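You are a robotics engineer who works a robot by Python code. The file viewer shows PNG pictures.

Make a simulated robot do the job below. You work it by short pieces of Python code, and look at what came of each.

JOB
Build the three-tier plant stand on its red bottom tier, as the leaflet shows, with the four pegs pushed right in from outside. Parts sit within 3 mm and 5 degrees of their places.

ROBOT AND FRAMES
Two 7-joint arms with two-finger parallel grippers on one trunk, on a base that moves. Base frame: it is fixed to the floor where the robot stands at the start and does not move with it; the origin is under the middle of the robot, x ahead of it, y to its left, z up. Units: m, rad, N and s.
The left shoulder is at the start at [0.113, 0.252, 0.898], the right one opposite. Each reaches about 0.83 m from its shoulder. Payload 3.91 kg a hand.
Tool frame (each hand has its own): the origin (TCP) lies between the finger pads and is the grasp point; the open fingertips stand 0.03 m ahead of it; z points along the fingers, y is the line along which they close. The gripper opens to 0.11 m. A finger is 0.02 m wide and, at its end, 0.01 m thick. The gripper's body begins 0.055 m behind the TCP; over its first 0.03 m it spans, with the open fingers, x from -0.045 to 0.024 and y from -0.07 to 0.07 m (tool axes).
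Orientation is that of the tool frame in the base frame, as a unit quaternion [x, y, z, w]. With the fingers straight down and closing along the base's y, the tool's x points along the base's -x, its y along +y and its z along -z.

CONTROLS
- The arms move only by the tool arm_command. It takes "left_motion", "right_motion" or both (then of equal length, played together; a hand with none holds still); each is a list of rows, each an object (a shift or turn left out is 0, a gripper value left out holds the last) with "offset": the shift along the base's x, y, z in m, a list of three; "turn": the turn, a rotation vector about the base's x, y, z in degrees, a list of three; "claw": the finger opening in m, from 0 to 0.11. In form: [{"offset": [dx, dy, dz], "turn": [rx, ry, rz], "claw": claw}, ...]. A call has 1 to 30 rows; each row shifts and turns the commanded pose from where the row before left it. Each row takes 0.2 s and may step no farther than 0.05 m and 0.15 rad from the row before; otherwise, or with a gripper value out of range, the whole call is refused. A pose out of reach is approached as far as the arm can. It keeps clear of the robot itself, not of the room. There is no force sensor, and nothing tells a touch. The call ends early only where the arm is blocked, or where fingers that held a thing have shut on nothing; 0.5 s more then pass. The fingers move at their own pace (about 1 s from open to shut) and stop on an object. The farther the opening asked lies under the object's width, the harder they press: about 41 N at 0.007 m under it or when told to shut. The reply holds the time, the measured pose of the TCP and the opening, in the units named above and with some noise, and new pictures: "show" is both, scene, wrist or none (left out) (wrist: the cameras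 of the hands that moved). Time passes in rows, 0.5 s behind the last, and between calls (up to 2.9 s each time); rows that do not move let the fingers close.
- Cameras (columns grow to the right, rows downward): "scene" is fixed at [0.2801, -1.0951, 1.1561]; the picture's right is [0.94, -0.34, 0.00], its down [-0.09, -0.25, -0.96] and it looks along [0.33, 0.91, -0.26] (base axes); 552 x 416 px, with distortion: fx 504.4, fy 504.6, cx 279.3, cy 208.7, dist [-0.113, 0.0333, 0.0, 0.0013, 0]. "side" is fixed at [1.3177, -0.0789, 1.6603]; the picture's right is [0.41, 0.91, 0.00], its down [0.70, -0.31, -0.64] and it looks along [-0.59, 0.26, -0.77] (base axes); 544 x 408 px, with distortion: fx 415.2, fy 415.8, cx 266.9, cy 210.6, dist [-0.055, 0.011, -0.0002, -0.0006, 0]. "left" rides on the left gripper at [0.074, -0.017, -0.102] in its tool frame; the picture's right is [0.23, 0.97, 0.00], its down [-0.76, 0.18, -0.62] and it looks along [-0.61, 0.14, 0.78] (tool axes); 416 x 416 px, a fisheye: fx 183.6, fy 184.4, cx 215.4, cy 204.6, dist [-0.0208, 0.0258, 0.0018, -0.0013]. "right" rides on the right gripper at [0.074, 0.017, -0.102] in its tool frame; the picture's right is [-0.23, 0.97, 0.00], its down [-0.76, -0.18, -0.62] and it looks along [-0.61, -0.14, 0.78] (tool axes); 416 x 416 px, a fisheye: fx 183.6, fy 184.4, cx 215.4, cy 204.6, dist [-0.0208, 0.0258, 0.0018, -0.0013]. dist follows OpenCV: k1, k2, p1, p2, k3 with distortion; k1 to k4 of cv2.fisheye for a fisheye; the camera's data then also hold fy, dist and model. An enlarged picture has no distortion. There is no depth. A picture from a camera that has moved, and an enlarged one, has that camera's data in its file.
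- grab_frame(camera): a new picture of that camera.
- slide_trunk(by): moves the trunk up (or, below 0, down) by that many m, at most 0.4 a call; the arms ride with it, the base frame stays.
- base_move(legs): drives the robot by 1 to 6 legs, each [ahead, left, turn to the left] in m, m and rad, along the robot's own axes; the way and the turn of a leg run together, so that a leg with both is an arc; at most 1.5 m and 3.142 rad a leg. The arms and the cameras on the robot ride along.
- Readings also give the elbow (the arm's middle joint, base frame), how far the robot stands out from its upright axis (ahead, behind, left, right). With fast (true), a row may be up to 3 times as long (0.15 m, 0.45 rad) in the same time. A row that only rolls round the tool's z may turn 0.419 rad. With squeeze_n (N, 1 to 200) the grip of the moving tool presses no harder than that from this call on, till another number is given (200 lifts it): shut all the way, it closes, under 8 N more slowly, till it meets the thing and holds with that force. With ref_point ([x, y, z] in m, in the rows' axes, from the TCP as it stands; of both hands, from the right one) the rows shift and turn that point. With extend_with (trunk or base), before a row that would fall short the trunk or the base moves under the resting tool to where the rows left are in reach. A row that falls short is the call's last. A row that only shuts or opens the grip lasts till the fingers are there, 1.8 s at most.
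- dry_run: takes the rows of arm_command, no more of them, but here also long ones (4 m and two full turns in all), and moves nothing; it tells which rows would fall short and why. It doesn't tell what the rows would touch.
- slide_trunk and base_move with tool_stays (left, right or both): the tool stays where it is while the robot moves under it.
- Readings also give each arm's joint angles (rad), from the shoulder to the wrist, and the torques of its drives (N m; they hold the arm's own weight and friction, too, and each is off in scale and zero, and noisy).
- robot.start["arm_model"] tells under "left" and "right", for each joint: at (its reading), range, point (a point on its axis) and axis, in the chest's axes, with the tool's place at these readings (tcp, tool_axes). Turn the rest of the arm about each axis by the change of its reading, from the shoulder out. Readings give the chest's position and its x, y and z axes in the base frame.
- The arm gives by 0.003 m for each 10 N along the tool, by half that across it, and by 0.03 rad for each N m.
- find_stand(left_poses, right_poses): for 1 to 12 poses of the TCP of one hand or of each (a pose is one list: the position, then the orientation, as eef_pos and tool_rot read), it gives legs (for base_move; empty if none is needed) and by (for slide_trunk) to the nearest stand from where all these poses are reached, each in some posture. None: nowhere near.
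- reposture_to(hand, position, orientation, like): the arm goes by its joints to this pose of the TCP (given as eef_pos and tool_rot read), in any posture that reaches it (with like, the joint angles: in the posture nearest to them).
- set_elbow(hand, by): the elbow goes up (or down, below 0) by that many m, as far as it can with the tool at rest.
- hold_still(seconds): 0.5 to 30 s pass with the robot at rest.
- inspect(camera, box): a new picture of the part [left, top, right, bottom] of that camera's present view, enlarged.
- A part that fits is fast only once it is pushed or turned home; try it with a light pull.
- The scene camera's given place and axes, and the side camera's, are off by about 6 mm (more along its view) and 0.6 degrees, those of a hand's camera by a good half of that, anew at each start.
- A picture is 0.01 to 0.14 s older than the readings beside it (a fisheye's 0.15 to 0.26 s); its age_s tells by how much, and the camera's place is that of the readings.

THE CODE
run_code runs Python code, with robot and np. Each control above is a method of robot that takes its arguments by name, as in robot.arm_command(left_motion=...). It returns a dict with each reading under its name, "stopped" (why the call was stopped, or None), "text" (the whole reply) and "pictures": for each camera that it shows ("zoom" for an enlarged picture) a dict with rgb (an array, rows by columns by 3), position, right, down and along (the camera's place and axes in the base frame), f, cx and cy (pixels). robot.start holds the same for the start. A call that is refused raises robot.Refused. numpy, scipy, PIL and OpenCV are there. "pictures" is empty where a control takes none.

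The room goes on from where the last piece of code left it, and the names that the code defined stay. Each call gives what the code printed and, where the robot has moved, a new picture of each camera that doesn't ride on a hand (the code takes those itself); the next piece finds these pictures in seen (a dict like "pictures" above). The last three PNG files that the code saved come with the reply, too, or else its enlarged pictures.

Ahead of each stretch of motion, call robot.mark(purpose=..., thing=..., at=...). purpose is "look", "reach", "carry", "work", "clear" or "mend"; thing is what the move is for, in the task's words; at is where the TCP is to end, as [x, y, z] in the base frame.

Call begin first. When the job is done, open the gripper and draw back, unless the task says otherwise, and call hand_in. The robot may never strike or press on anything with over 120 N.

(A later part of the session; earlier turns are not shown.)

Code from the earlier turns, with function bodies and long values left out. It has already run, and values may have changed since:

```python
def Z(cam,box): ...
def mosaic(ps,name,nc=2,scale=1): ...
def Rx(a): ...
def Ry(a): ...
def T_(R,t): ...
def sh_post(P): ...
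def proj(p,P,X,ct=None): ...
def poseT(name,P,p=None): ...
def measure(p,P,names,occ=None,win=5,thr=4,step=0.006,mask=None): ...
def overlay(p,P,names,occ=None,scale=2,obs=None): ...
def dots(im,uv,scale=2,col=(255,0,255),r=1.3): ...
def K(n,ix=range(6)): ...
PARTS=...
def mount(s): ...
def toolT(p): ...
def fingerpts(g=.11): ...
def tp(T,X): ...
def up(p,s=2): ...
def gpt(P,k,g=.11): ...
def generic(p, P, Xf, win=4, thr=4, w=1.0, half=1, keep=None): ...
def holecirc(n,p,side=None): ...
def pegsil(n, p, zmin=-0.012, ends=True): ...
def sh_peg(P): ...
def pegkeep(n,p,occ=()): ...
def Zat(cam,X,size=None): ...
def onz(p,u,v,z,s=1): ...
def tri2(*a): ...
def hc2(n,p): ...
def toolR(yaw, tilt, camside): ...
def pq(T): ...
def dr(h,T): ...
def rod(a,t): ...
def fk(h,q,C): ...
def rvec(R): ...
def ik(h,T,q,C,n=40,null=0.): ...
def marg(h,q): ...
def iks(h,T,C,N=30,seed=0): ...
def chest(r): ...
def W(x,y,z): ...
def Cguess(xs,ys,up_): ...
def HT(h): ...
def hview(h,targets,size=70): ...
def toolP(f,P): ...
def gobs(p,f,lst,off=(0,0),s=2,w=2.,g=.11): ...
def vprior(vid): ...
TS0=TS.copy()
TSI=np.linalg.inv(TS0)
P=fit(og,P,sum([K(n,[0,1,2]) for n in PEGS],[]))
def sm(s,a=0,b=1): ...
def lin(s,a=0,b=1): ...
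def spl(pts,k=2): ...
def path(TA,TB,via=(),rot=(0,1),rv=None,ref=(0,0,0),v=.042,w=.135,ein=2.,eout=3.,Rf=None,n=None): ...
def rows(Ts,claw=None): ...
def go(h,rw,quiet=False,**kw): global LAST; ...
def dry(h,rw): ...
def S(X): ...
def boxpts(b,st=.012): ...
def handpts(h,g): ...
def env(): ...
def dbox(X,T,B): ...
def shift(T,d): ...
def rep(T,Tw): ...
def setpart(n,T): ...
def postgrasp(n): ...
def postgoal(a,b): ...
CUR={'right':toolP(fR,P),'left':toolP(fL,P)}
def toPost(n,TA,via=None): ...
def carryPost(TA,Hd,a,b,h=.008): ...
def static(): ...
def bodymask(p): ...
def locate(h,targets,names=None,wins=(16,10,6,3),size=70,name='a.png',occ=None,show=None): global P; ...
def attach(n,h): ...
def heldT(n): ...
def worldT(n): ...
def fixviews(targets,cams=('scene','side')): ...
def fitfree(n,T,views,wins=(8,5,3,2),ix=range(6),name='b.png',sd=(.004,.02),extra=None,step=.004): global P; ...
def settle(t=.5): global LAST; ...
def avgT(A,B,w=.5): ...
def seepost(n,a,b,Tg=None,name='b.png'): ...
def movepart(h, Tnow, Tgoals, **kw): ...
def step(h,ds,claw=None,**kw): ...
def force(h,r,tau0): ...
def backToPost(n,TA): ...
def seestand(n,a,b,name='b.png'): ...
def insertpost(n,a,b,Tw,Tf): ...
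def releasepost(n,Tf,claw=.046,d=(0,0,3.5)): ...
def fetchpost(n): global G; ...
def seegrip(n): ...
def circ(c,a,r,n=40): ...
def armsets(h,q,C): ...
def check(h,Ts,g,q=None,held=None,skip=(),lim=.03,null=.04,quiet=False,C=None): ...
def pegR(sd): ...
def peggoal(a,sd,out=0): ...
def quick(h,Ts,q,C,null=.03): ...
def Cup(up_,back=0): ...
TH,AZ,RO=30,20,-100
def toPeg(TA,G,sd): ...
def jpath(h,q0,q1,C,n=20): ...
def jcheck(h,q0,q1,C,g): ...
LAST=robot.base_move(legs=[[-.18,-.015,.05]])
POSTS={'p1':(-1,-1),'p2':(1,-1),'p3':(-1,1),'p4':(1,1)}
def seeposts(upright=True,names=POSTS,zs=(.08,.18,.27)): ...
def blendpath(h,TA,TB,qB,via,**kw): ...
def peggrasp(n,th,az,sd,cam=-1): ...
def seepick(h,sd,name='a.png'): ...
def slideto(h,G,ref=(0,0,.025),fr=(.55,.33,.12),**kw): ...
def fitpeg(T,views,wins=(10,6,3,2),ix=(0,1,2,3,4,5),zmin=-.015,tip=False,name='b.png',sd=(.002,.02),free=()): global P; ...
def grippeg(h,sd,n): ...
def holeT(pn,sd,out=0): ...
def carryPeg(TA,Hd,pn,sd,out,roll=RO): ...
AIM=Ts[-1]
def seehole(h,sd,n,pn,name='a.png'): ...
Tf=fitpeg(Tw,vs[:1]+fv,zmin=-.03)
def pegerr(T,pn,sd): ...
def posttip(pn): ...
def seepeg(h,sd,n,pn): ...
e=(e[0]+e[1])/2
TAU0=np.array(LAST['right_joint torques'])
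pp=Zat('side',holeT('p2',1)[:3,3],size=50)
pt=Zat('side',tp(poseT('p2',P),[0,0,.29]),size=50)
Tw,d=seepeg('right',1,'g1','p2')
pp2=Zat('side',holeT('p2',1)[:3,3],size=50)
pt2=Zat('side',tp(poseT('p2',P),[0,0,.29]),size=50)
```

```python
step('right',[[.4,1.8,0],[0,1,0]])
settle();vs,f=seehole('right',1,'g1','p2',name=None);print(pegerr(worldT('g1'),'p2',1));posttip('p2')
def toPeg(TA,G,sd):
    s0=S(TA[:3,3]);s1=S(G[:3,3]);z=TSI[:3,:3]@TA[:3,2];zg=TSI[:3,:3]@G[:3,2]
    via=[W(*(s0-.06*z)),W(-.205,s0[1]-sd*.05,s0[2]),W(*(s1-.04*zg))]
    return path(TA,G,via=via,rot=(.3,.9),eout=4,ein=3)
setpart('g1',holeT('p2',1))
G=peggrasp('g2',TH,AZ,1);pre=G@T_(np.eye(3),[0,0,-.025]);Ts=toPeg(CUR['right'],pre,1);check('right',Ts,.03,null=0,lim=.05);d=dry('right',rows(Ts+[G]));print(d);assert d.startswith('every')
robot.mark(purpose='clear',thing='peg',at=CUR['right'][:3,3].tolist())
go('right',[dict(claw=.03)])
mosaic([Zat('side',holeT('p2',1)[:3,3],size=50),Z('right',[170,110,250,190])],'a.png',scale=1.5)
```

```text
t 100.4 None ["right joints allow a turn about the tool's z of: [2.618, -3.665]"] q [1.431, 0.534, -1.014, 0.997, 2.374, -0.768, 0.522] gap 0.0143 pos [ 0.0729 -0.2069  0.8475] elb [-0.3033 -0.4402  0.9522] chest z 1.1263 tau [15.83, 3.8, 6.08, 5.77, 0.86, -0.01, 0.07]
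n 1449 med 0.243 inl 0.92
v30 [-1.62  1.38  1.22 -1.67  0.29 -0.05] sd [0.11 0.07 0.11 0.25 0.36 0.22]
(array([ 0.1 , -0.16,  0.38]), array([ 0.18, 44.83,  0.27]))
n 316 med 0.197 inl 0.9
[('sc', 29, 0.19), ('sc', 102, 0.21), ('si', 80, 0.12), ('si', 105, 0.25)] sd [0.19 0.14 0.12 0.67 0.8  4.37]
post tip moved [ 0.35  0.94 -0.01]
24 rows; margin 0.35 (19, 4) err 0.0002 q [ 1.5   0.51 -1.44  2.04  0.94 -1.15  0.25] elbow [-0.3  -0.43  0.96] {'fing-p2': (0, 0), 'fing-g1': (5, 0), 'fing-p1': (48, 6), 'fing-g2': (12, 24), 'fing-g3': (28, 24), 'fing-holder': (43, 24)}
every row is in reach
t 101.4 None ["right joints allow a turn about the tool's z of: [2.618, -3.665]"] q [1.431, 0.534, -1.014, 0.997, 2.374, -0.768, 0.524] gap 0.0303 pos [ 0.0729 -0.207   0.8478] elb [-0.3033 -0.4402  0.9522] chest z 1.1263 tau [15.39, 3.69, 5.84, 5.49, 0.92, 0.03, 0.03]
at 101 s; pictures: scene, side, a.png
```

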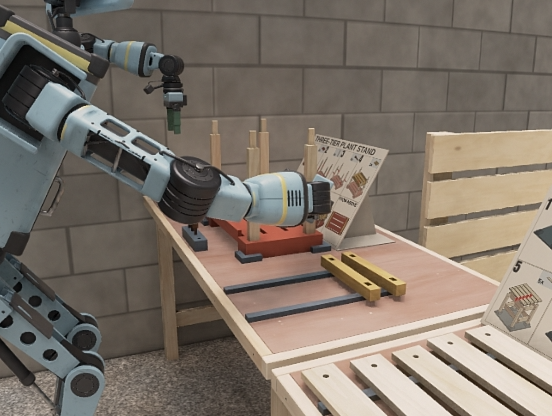

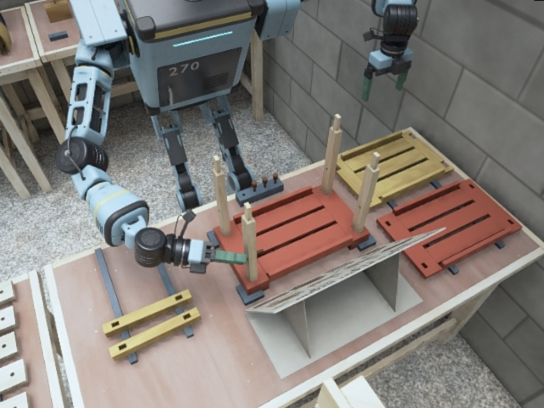

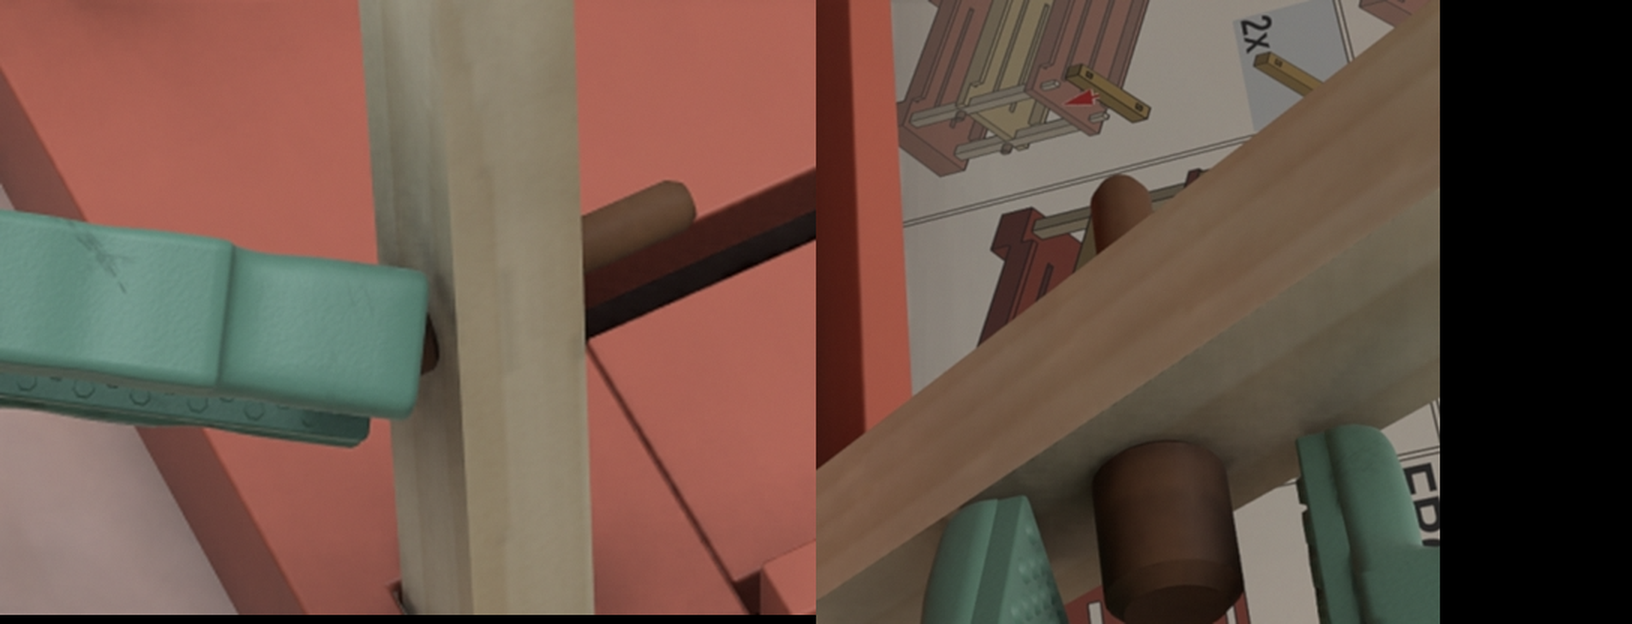

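```python
G=shift(peggrasp('g2',TH,AZ,1),[0,0,.001]);pre=G@T_(np.eye(3),[0,0,-.025]);Ts=toPeg(CUR['right'],pre,1)
robot.mark(purpose='reach',thing='peg',at=G[:3,3].tolist())
go('right',rows(Ts));settle()
vs,f=seepick('right',1);print(rep(CUR['right'],pre))
def checkpeg(n,pn,sd,name='b.png',extra=[]):
    seeposts(names=[pn],zs=(.1,.27));Hh=holeT(pn,sd);fv=fixviews([Hh[:3,3]])
    T=fitpeg(shift(Hh,[0,0,-.0005]),fv+extra,zmin=-.042,wins=(5,3,2),name=name);print(n,'head, tip',*pegerr(T,pn,sd));setpart(n,T)
checkpeg('g1','p2',1)
```

```text
t 106.6 None ["right joints allow a turn about the tool's z of: [3.665, -4.712]"] q [1.506, 0.501, -1.431, 2.04, 0.941, -1.159, 0.258] gap 0.0303 pos [-0.2016 -0.0372  0.8031] elb [-0.2959 -0.4271  0.9596] chest z 1.1272 tau [11.04, -0.27, 6.61, 5.43, -0.26, 0.4, 0.07]
n 508 med 0.337 inl 0.98
v31 [-0.11 -0.73  1.67 -0.37  0.33 -0.51] sd [0.11 0.12 0.1  0.41 0.53 0.44]
('dp mm', array([ 0.39,  0.68, -1.04]), 'dr deg', array([-0.25,  0.15, -0.18]))
n 358 med 0.2 inl 0.94
[('sc', 67, 0.11), ('sc', 103, 0.21), ('si', 71, 0.13), ('si', 117, 0.32)] sd [0.15 0.14 0.12 0.68 0.68 4.16]
p2 ('dp mm', array([0.52, 0.66, 0.21]), 'dr deg', array([ 0.06, -0.01, -0.14])) tip [0.47 0.36 0.21]
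n 358 med 0.196 inl 0.92
[('sc', 67, 0.1), ('sc', 103, 0.17), ('si', 71, 0.19), ('si', 117, 0.29)] sd [0.06 0.05 0.11 4.15]
  upright ('dp mm', array([0.49, 0.49, 0.19]), 'dr deg', array([ 0.  ,  0.  , -0.18]))
n 71 med 0.159 inl 0.94
[('sc', 32, 0.13), ('si', 39, 0.34)] sd [ 0.15  0.17  0.19 14.88 19.98 10.7 ]
g1 head, tip [ 0.08 -0.59 -0.62] [-0.26 44.41 -0.76]
at 107 s; pictures: scene, side, a.png, b.png
```

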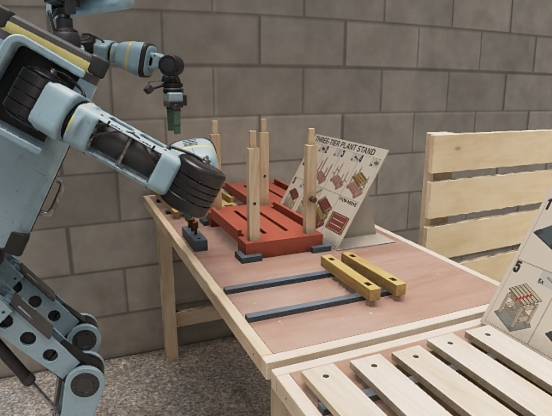

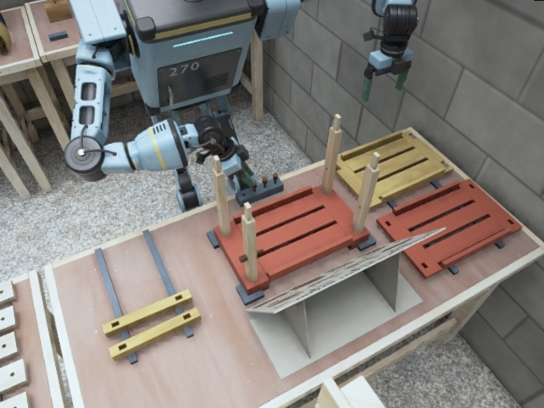

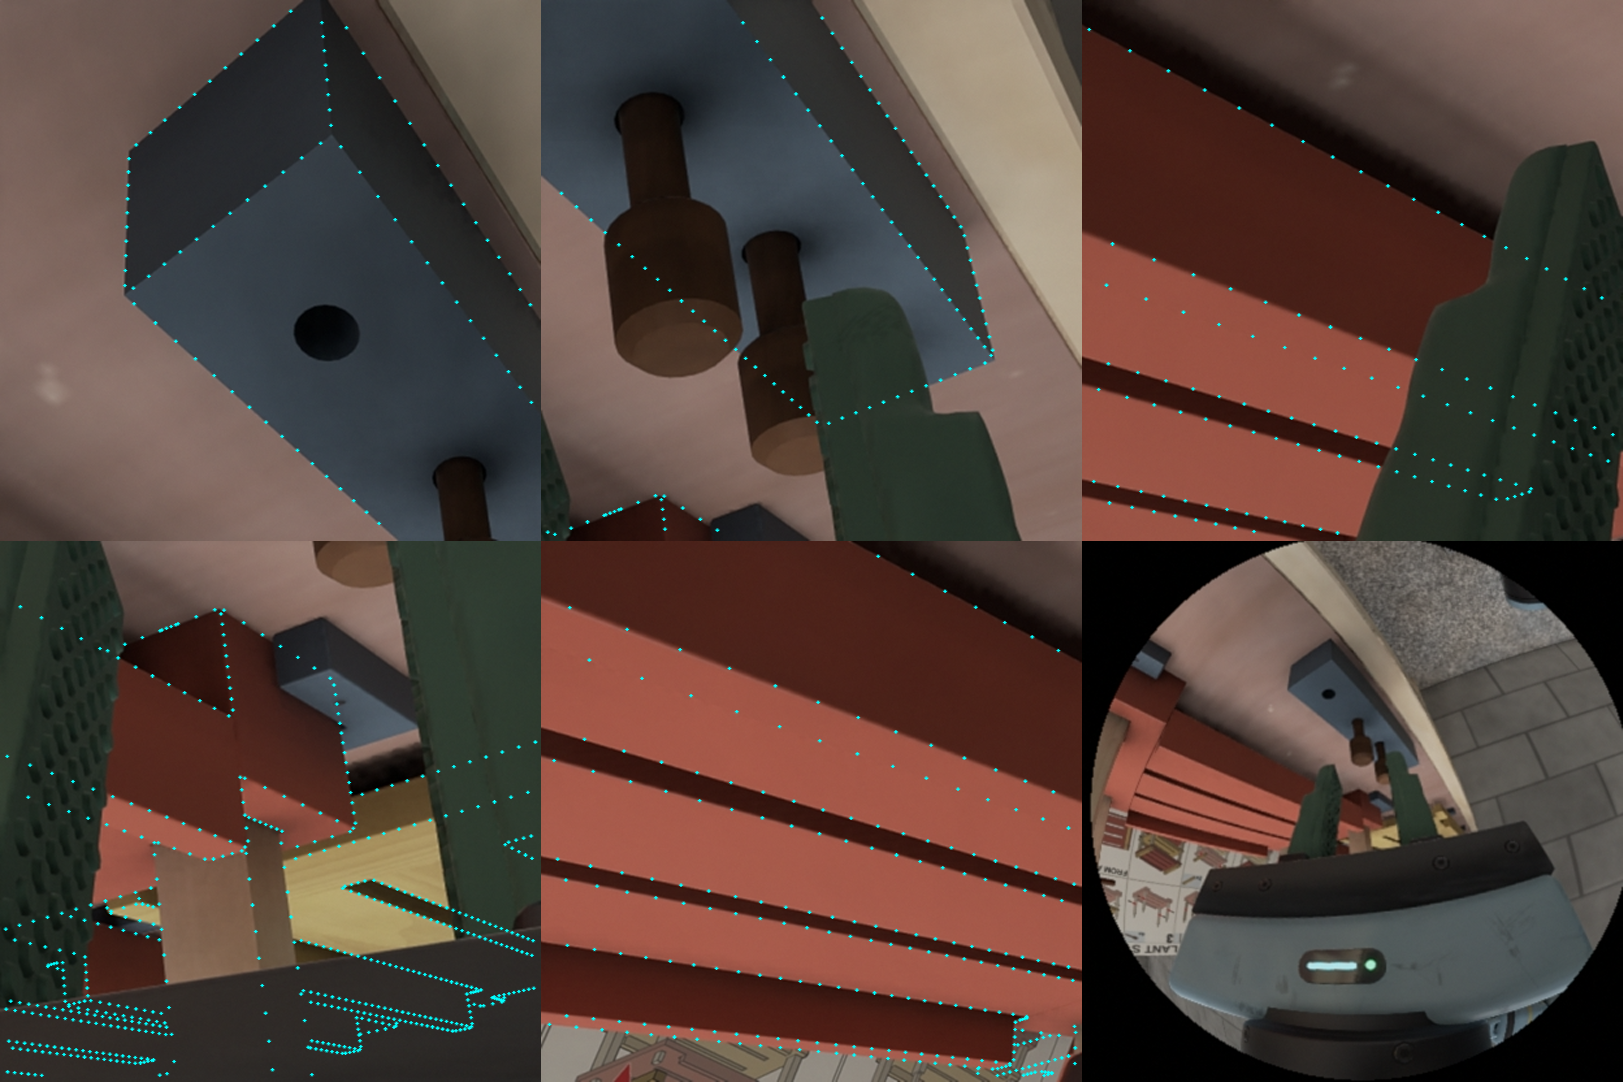

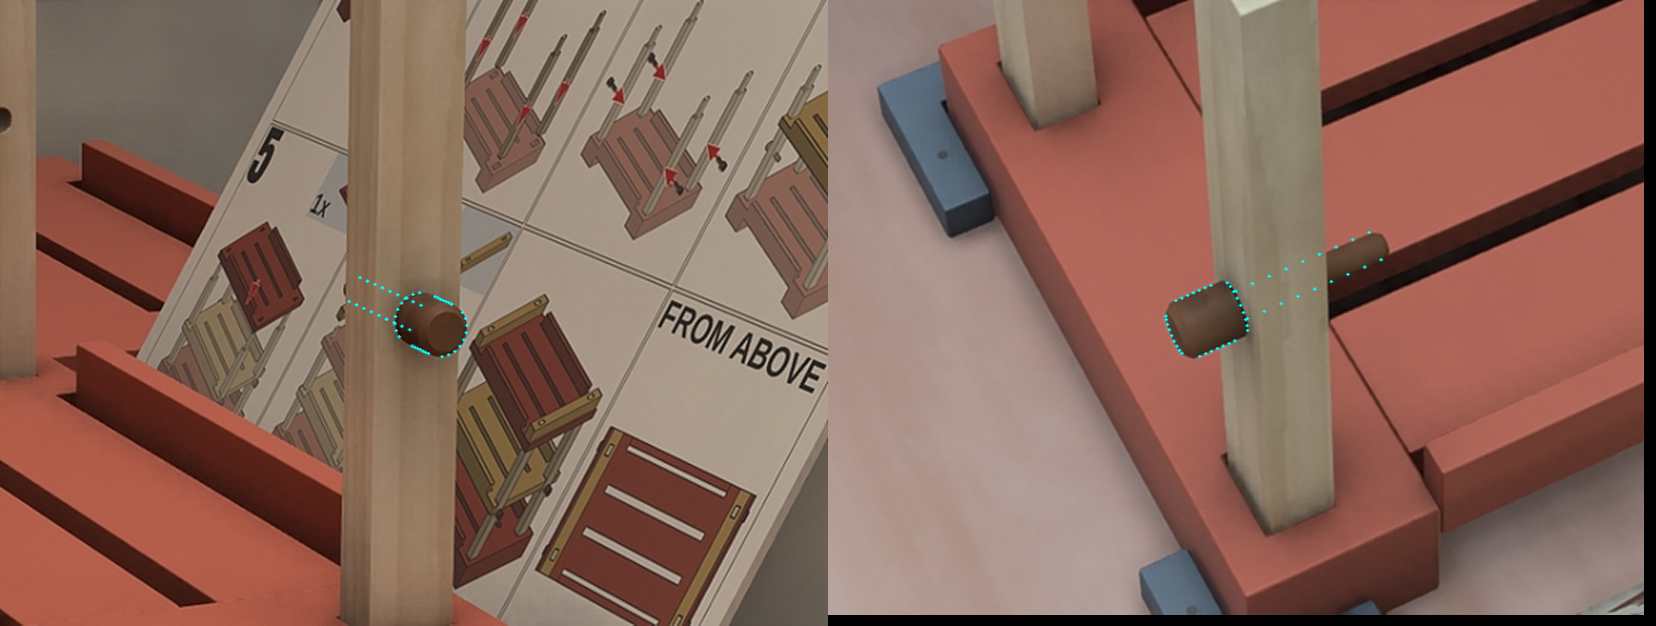

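```python
def takepeg(h,sd,n,pn,roll=RO):
    global AIM,TAU0
    Hd=grippeg(h,sd,n);assert .013<LAST[h+'_finger_gap']<.016
    Ts=carryPeg(CUR[h],Hd,pn,sd,.053,roll);check(h,Ts,.016,held=(n,Hd),null=0,lim=.05)
    d=dry(h,rows(Ts+[shift(Ts[-1],[0,sd*.055,0])]));print(d);assert d.startswith('every') and len(Ts)<=31
    robot.mark(purpose='carry',thing='peg',at=Ts[-1][:3,3].tolist())
    go(h,rows(Ts));AIM=Ts[-1];settle();TAU0=np.array(LAST[h+'_joint torques'])
    vs,f=seehole(h,sd,n,pn);print(rep(CUR[h],AIM));Tw=worldT(n);print('by grip',*pegerr(Tw,pn,sd))
    fv=fixviews([tp(Tw,[0,0,-.03])],cams=['side'])
    Tf=fitpeg(Tw,vs[:1]+fv,zmin=-.041);print('seen',*pegerr(Tf,pn,sd));return Tw,Tf
Tw,Tf=takepeg('right',1,'g2','p1')
```

```text
t 107.9 None ["right joints allow a turn about the tool's z of: [3.665, -4.712]"] q [1.477, 0.461, -1.45, 1.979, 0.904, -1.129, 0.248] gap 0.0303 pos [-0.1994 -0.0254  0.7837] elb [-0.2975 -0.4149  0.9436] chest z 1.1272 tau [11.08, -0.52, 6.53, 5.3, -0.24, 0.36, 0.06]
t 108.7 None ["right joints allow a turn about the tool's z of: [3.665, -4.712]"] q [1.477, 0.463, -1.45, 1.977, 0.906, -1.127, 0.244] gap 0.0142 pos [-0.1978 -0.0256  0.7841] elb [-0.298  -0.4163  0.9443] chest z 1.1272 tau [11.48, 0.21, 6.32, 5.54, -0.16, 0.33, 0.05]
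n 406 med 0.335 inl 0.94
v32 [ 0.28 -0.51  0.93  0.1   2.7  -0.28] sd [0.13 0.12 0.1  0.55 0.81 0.59]
hand ('dp mm', array([-0.31,  0.79,  0.11]), 'dr deg', array([-0.24,  0.21, -0.14]))
n 51 med 0.271 inl 0.92
[('ri', 29, 0.27), ('sc', 22, 0.34)] sd [ 0.2   0.43  0.3  17.06  9.88 20.  ]
peg ('dp mm', array([-0.46,  0.05,  0.23]), 'dr deg', array([-0.06, -0.41,  0.  ]))
[[-0.2491 -0.8329 -0.4942  0.0098]
 [-0.9595  0.2816  0.0091 -0.0002]
 [ 0.1316  0.4765 -0.8693  0.0334]
 [ 0.      0.      0.      1.    ]]
23 rows; margin 0.26 (20, 5) err 0.0001 q [ 1.06  1.01 -0.92  1.71  2.47 -0.55  0.51] elbow [-0.44 -0.56  0.96] {'fing-holder': (23, 0), 'fing-g3': (10, 0), 'fing-g4': (45, 0), 'held-holder': (-11, 2), 'held-g3': (25, 0), 'held-table': (5, 0), 'body-p1': (44, 8), 'held-p1': (8, 23)}
every row is in reach
t 113.7 None ["right joints allow a turn about the tool's z of: [2.793, -3.84]"] q [1.004, 0.983, -0.819, 1.709, 2.358, -0.586, 0.599] gap 0.0142 pos [-0.0871 -0.2616  0.8468] elb [-0.4429 -0.5562  0.9481] chest z 1.1274 tau [9.25, 9.46, 6.93, 5.25, 0.91, 0.04, 0.01]
n 1802 med 0.164 inl 0.96
v33 [-0.56 -0.64  0.76 -1.87  0.31  0.48] sd [0.08 0.06 0.08 0.18 0.24 0.17]
('dp mm', array([ 0.36, -0.17,  0.12]), 'dr deg', array([-0.19, -0.11, -0.03]))
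by grip [  0.23 -53.19   0.02] [ 0.25 -8.19 -0.13]
n 50 med 0.128 inl 0.98
[('ri', 25, 0.18), ('si', 25, 0.08)] sd [ 0.15  0.19  0.14  6.03 19.96  6.48]
seen [  0.41 -52.76  -0.05] [ 0.38 -7.76 -0.21]
at 114 s; pictures: scene, side, a.png, b.png
```

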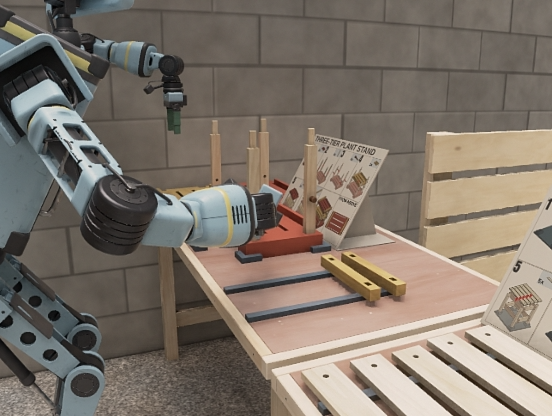

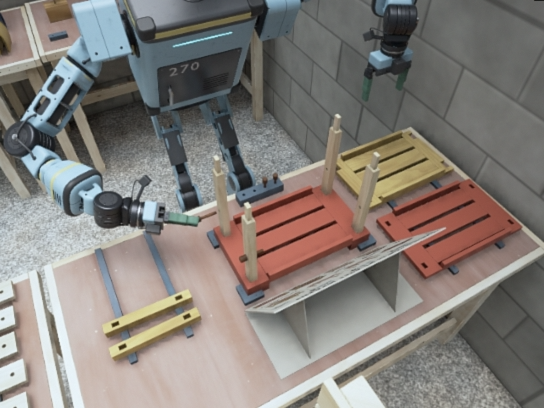

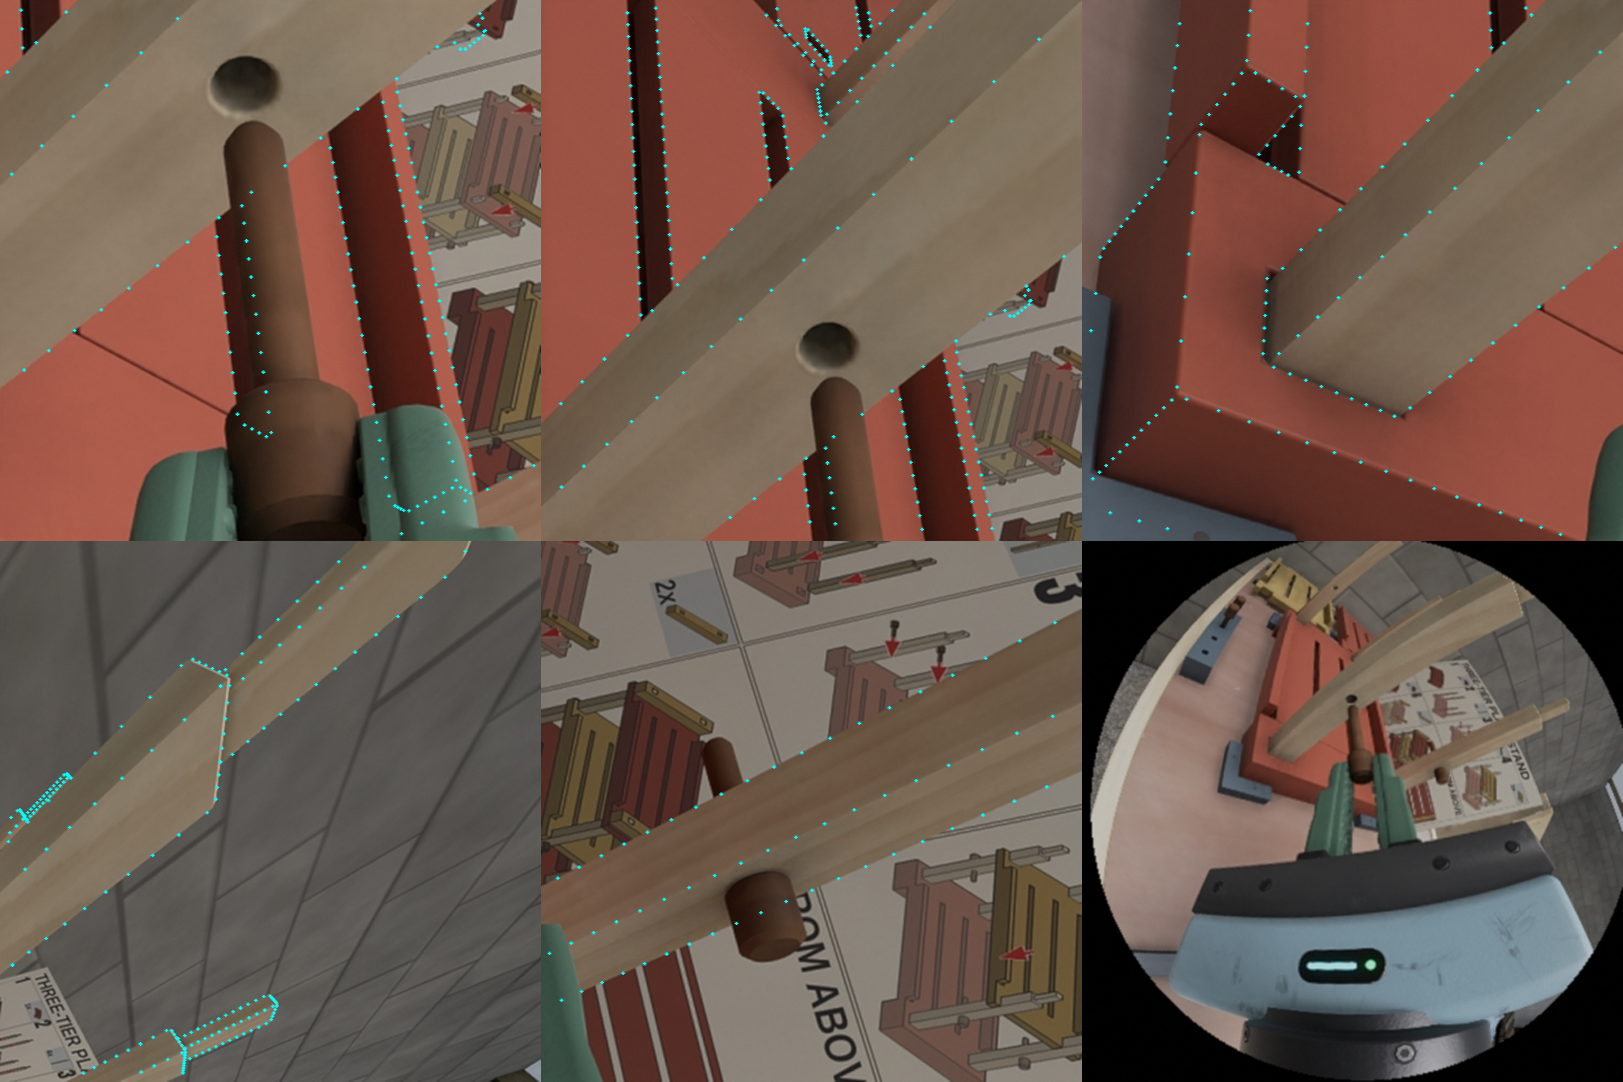

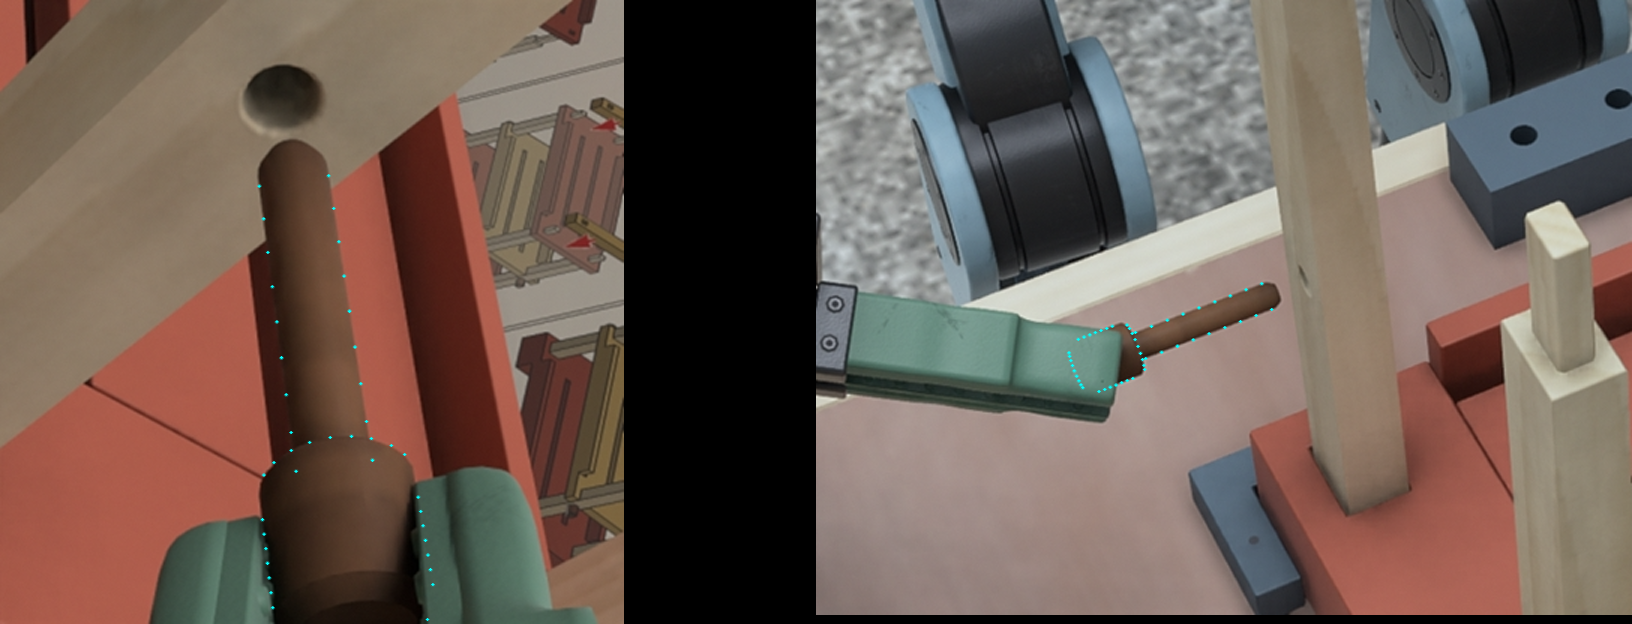

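```python
def pushpeg(h,sd,n,pn,Tw,Tf,short=.4):
    e0,e1=pegerr(avgT(Tw,Tf),pn,sd);e=(e0+e1)/2;D=abs(e0[1])-short
    robot.mark(purpose='work',thing='peg',at=shift(CUR[h],[0,sd*D/1000,0])[:3,3].tolist())
    ds=np.array([3,4.5,5.5,8,10,10,7,3.5,1.5]);ds*=D/ds.sum()
    step(h,[[-e[0]*(i==0),sd*x,-e[2]*(i==0)] for i,x in enumerate(ds)])
    Tw,d=seepeg(h,sd,n,pn);print(force(h,LAST,TAU0));return Tw,d
Tw,d=pushpeg('right',1,'g2','p1',Tw,Tf)
```

```text
t 116.3 None ["right joints allow a turn about the tool's z of: [2.618, -4.014]"] q [1.075, 0.923, -0.93, 1.773, 2.225, -0.457, 0.733] gap 0.0142 pos [-0.0882 -0.2089  0.8464] elb [-0.4247 -0.5418  0.9384] chest z 1.1274 tau [10.38, 7.64, 6.6, 6.39, 0.68, 0.18, 0.05]
n 1225 med 0.158 inl 0.96
v34 [-1.59 -0.18  0.36 -0.74  1.09 -1.18] sd [0.12 0.1  0.17 0.32 0.4  0.27]
by grip: head, tip [-1.33 -0.87  0.65] [-1.34 44.13  0.47]
n 208 med 0.414 inl 0.75
[('sc', 28, 0.26), ('sc', 98, 0.27), ('si', 33, 1.0), ('si', 49, 1.22)] sd [0.21 0.27 0.12 1.16 0.89 7.47]
post tip moved [-4.45  1.75  1.41]
[ 4.5  5.5 -1.9]
at 117 s; pictures: scene, side, a.png
```

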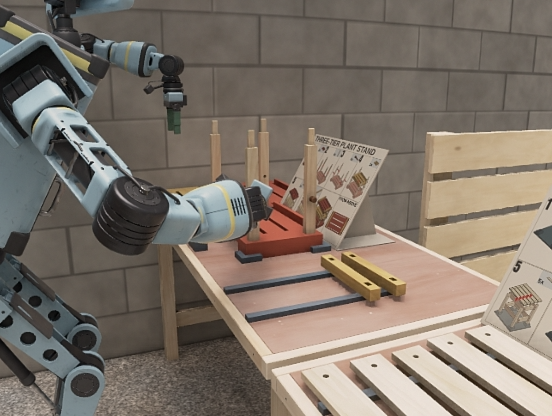

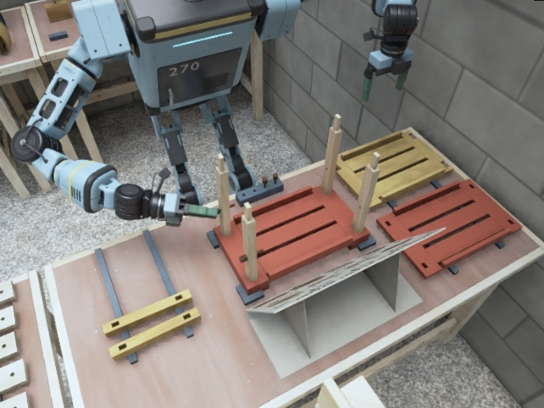

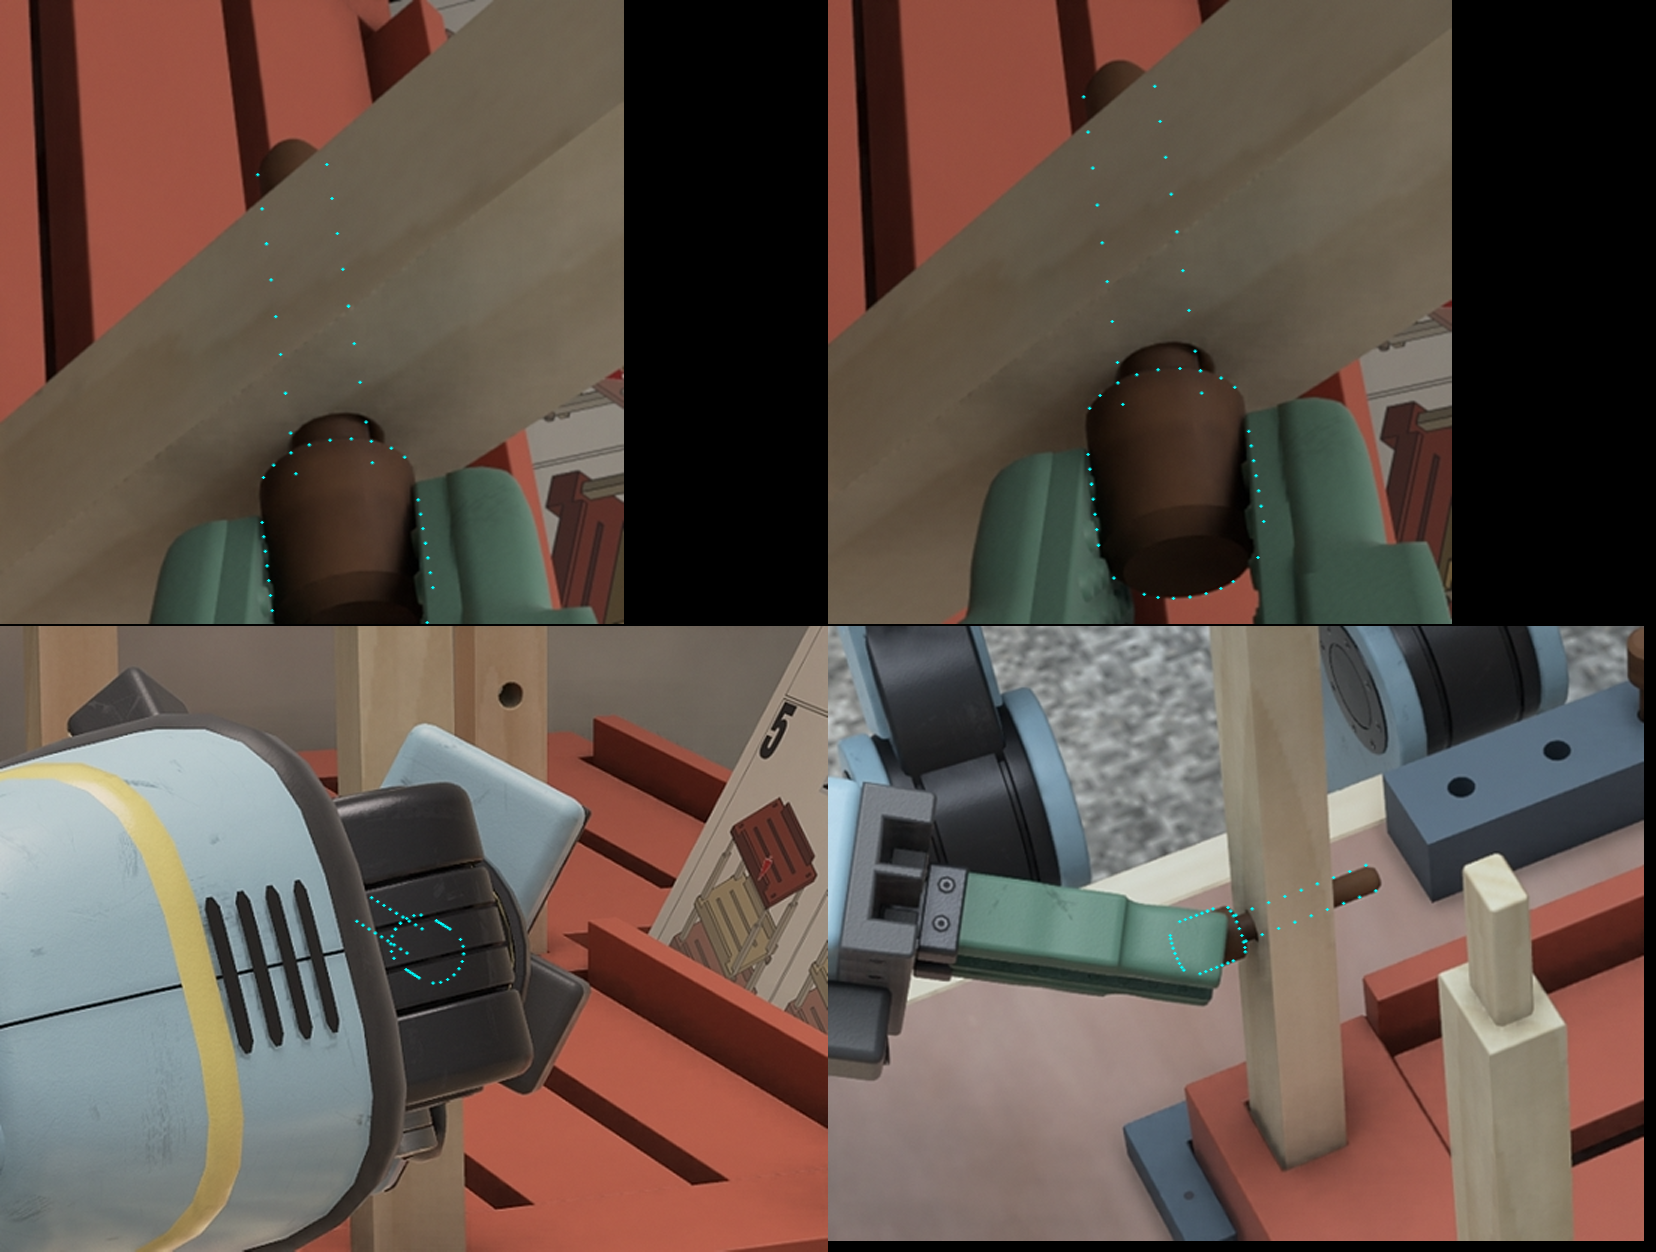

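```python
def postpose(pn,zs=(.1,.27),cams=('scene','side')):
    global P
    T0_=poseT(pn,P);fv=fixviews([tp(T0_,[0,0,z]) for z in zs],cams);best=None
    for ty in np.arange(-15,15.1,2.5):
      for tx in(-5,-2.5,0,2.5,5):
        T=T_(TS0[:3,:3]@Rx(-ty/311)@Ry(tx/311)@TSI[:3,:3]@T0_[:3,:3],T0_[:3,3]);PARTS['_']=(sh_post,T)
        for k in K('_'): P[k]=0.
        sc=0
        for p in fv:
            for o in measure(p,P,['_'],['_'],win=4,step=.008): sc+=np.minimum(o['g'],20).sum()
        if best is None or sc>best[0]: best=(sc,T)
    del PARTS['_']
    T=fitfree(pn,best[1],fv,wins=(6,4,2),name=None);a,b=POSTS[pn];g=postgoal(a,b)
    print(pn,'foot/hole/tip off',[np.round((S(tp(T,[0,0,z]))-S(tp(g,[0,0,z])))*1000,2) for z in(0,.13,.311)]);return T
def posttip(pn): return postpose(pn)
Tp=postpose('p1')
step('right',[[1.1,0,-.6],[0,.8,0]])
Tw,Tp=seepeg('right',1,'g2','p1');print('gap',(S(tp(Tp,[0,.01,.13]))-S(Tw[:3,3]))*1000)
```

```text
n 322 med 0.169 inl 0.93
[('sc', 30, 0.2), ('sc', 98, 0.16), ('si', 79, 0.09), ('si', 115, 0.39)] sd [0.19 0.15 0.11 0.7  0.82 4.52]
p1 foot/hole/tip off [array([ 0.01, -0.62,  0.55]), array([-0.28,  4.16,  0.46]), array([-0.69, 10.81,  0.34])]
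t 117.4 None ["right joints allow a turn about the tool's z of: [2.618, -4.014]"] q [1.072, 0.916, -0.923, 1.761, 2.231, -0.466, 0.724] gap 0.0142 pos [-0.0854 -0.2102  0.8465] elb [-0.4246 -0.5399  0.9405] chest z 1.1274 tau [9.15, 7.52, 6.24, 4.84, 0.32, 0.11, 0.03]
n 1233 med 0.179 inl 0.95
v35 [-1.5   0.88  0.56 -1.78 -0.35  0.45] sd [0.13 0.1  0.17 0.32 0.4  0.27]
by grip: head, tip [ 0.69 -1.17  0.18] [ 0.68 43.83  0.17]
n 318 med 0.248 inl 0.9
[('sc', 29, 0.29), ('sc', 93, 0.17), ('si', 83, 0.12), ('si', 113, 0.37)] sd [0.2  0.15 0.11 0.7  0.88 4.65]
p1 foot/hole/tip off [array([-0.05, -0.54,  0.57]), array([1.49, 3.84, 0.49]), array([3.63, 9.94, 0.37])]
gap [0.2867 4.8783 0.6904]
at 118 s; pictures: scene, side, a.png
```

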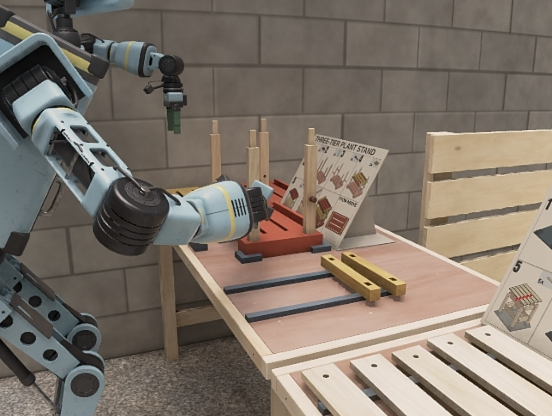

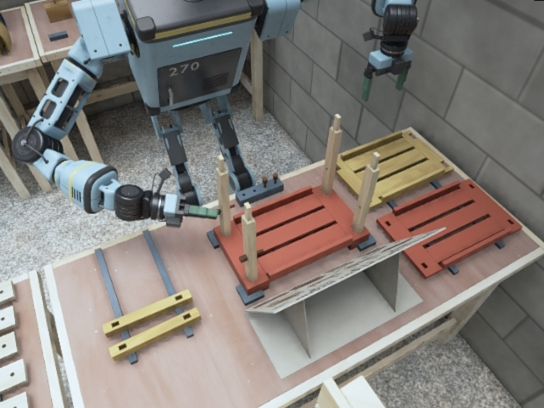

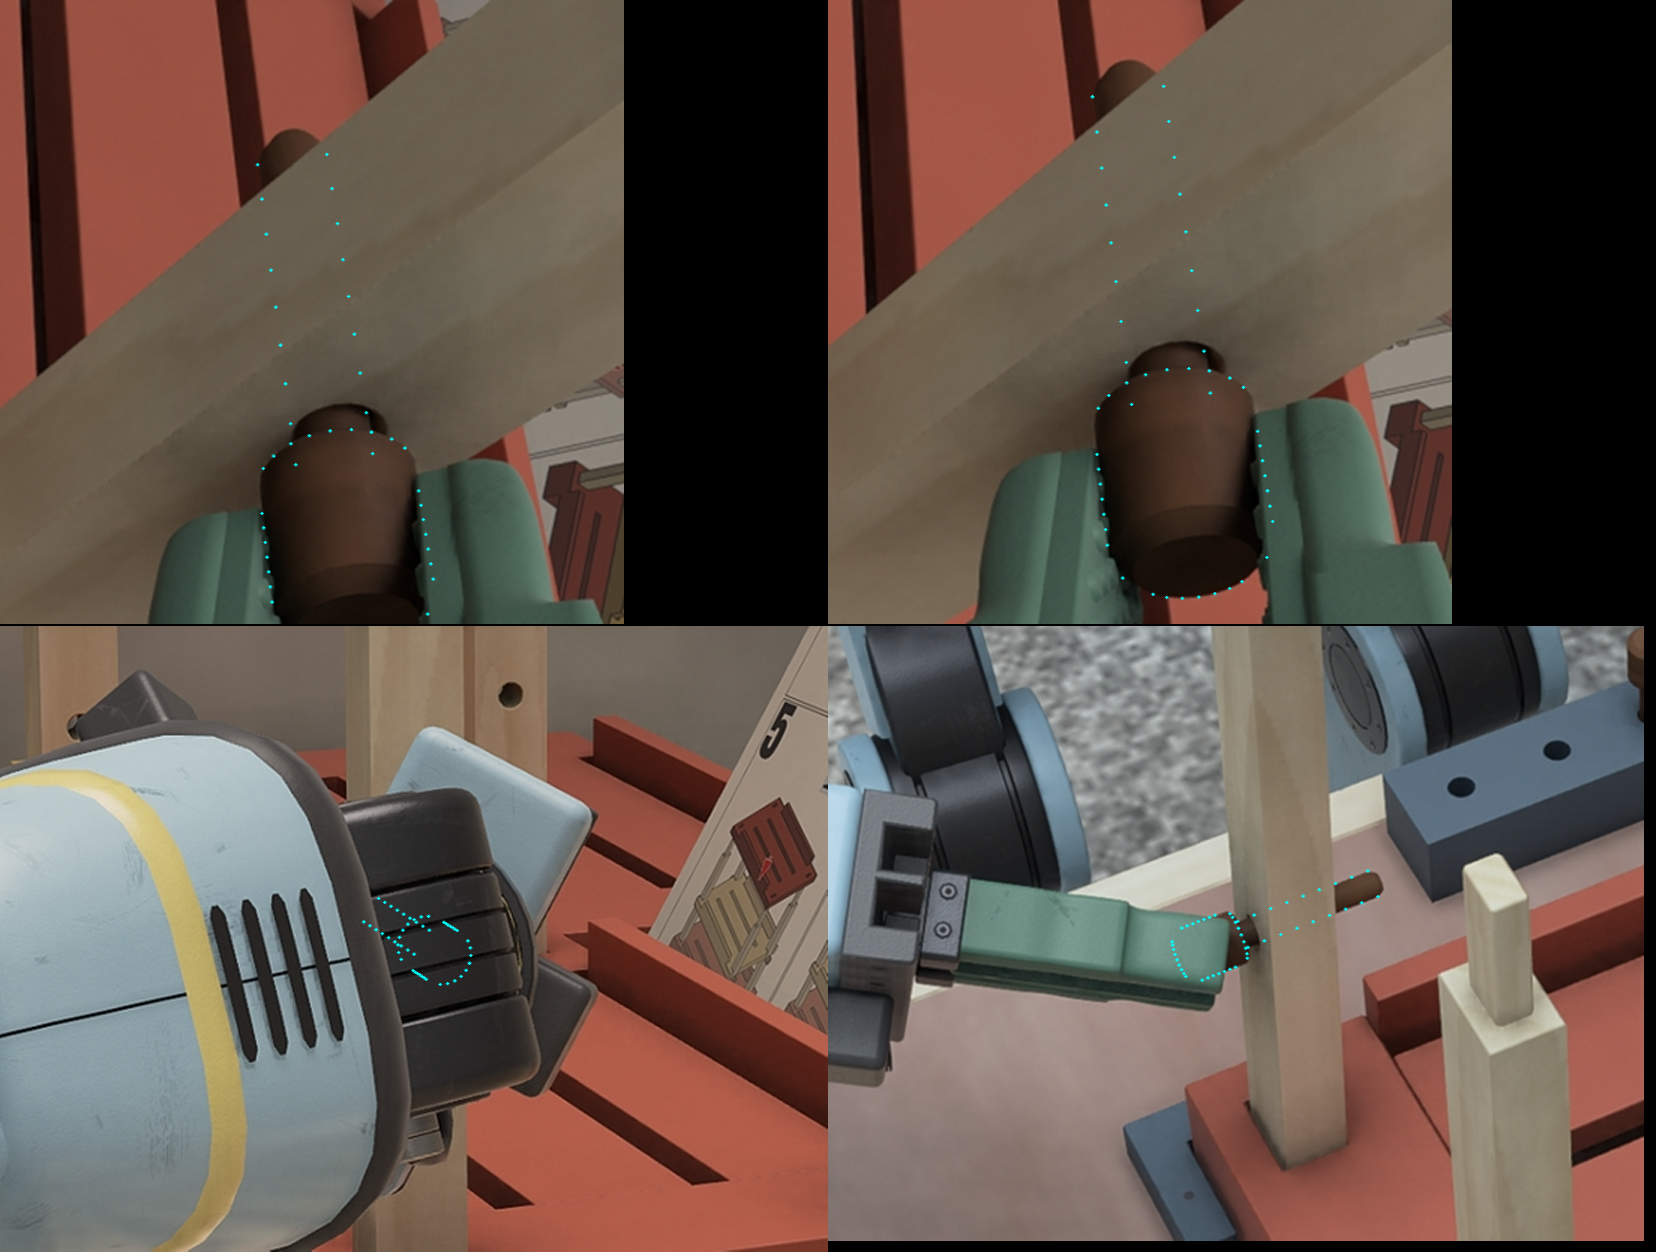

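```python
step('right',[[-.3,4,0],[0,3,0],[0,1.3,0]])
Tw,Tp=seepeg('right',1,'g2','p1');gp=(S(tp(Tp,[0,.01,.13]))-S(Tw[:3,3]))*1000;print('gap',gp,force('right',LAST,TAU0))
assert gp[1]<1.2
step('right',[[0,-3.5,0],[0,-2.5,0]])
Tw,Tp=seepeg('right',1,'g2','p1');gp=(S(tp(Tp,[0,.01,.13]))-S(Tw[:3,3]))*1000;print('gap',gp)
```

```text
t 118.8 None ["right joints allow a turn about the tool's z of: [2.618, -4.014]"] q [1.082, 0.913, -0.942, 1.773, 2.21, -0.442, 0.749] gap 0.0142 pos [-0.087  -0.2034  0.8458] elb [-0.4219 -0.5384  0.9412] chest z 1.1245 tau [8.75, 4.84, 4.26, 7.82, 0.4, -0.43, 0.02]
n 1192 med 0.156 inl 0.96
v36 [-0.56  0.72  0.53 -2.21  1.1  -1.33] sd [0.12 0.09 0.12 0.27 0.4  0.27]
by grip: head, tip [-0.27  4.32  0.31] [-0.07 49.32  0.18]
n 319 med 0.218 inl 0.91
[('sc', 31, 0.18), ('sc', 95, 0.19), ('si', 78, 0.14), ('si', 115, 0.36)] sd [0.18 0.15 0.11 0.7  0.83 4.7 ]
p1 foot/hole/tip off [array([ 0.07, -0.77,  0.58]), array([0.65, 5.59, 0.42]), array([ 1.45, 14.44,  0.2 ])]
gap [0.421  1.1427 0.6427] [ 5.2 12.8 -4.2]
t 120.0 None ["right joints allow a turn about the tool's z of: [2.618, -4.014]"] q [1.075, 0.913, -0.929, 1.768, 2.22, -0.457, 0.737] gap 0.0142 pos [-0.0862 -0.2058  0.8462] elb [-0.4223 -0.5407  0.9357] chest z 1.1257 tau [8.61, 7.32, 5.8, 4.81, 0.34, 0.05, -0.02]
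n 1271 med 0.158 inl 0.94
v37 [-0.72 -1.42  1.62  0.44  1.25 -0.71] sd [0.12 0.1  0.17 0.31 0.39 0.26]
by grip: head, tip [ 0.03  2.01 -0.1 ] [ 0.02 47.01 -0.13]
n 320 med 0.22 inl 0.89
[('sc', 32, 0.24), ('sc', 96, 0.19), ('si', 80, 0.12), ('si', 112, 0.38)] sd [0.19 0.15 0.11 0.71 0.83 4.67]
p1 foot/hole/tip off [array([ 0.12, -0.55,  0.45]), array([0.83, 3.2 , 0.39]), array([1.81, 8.43, 0.31])]
gap [0.3066 1.0591 0.8252]
at 121 s; pictures: scene, side, a.png
```

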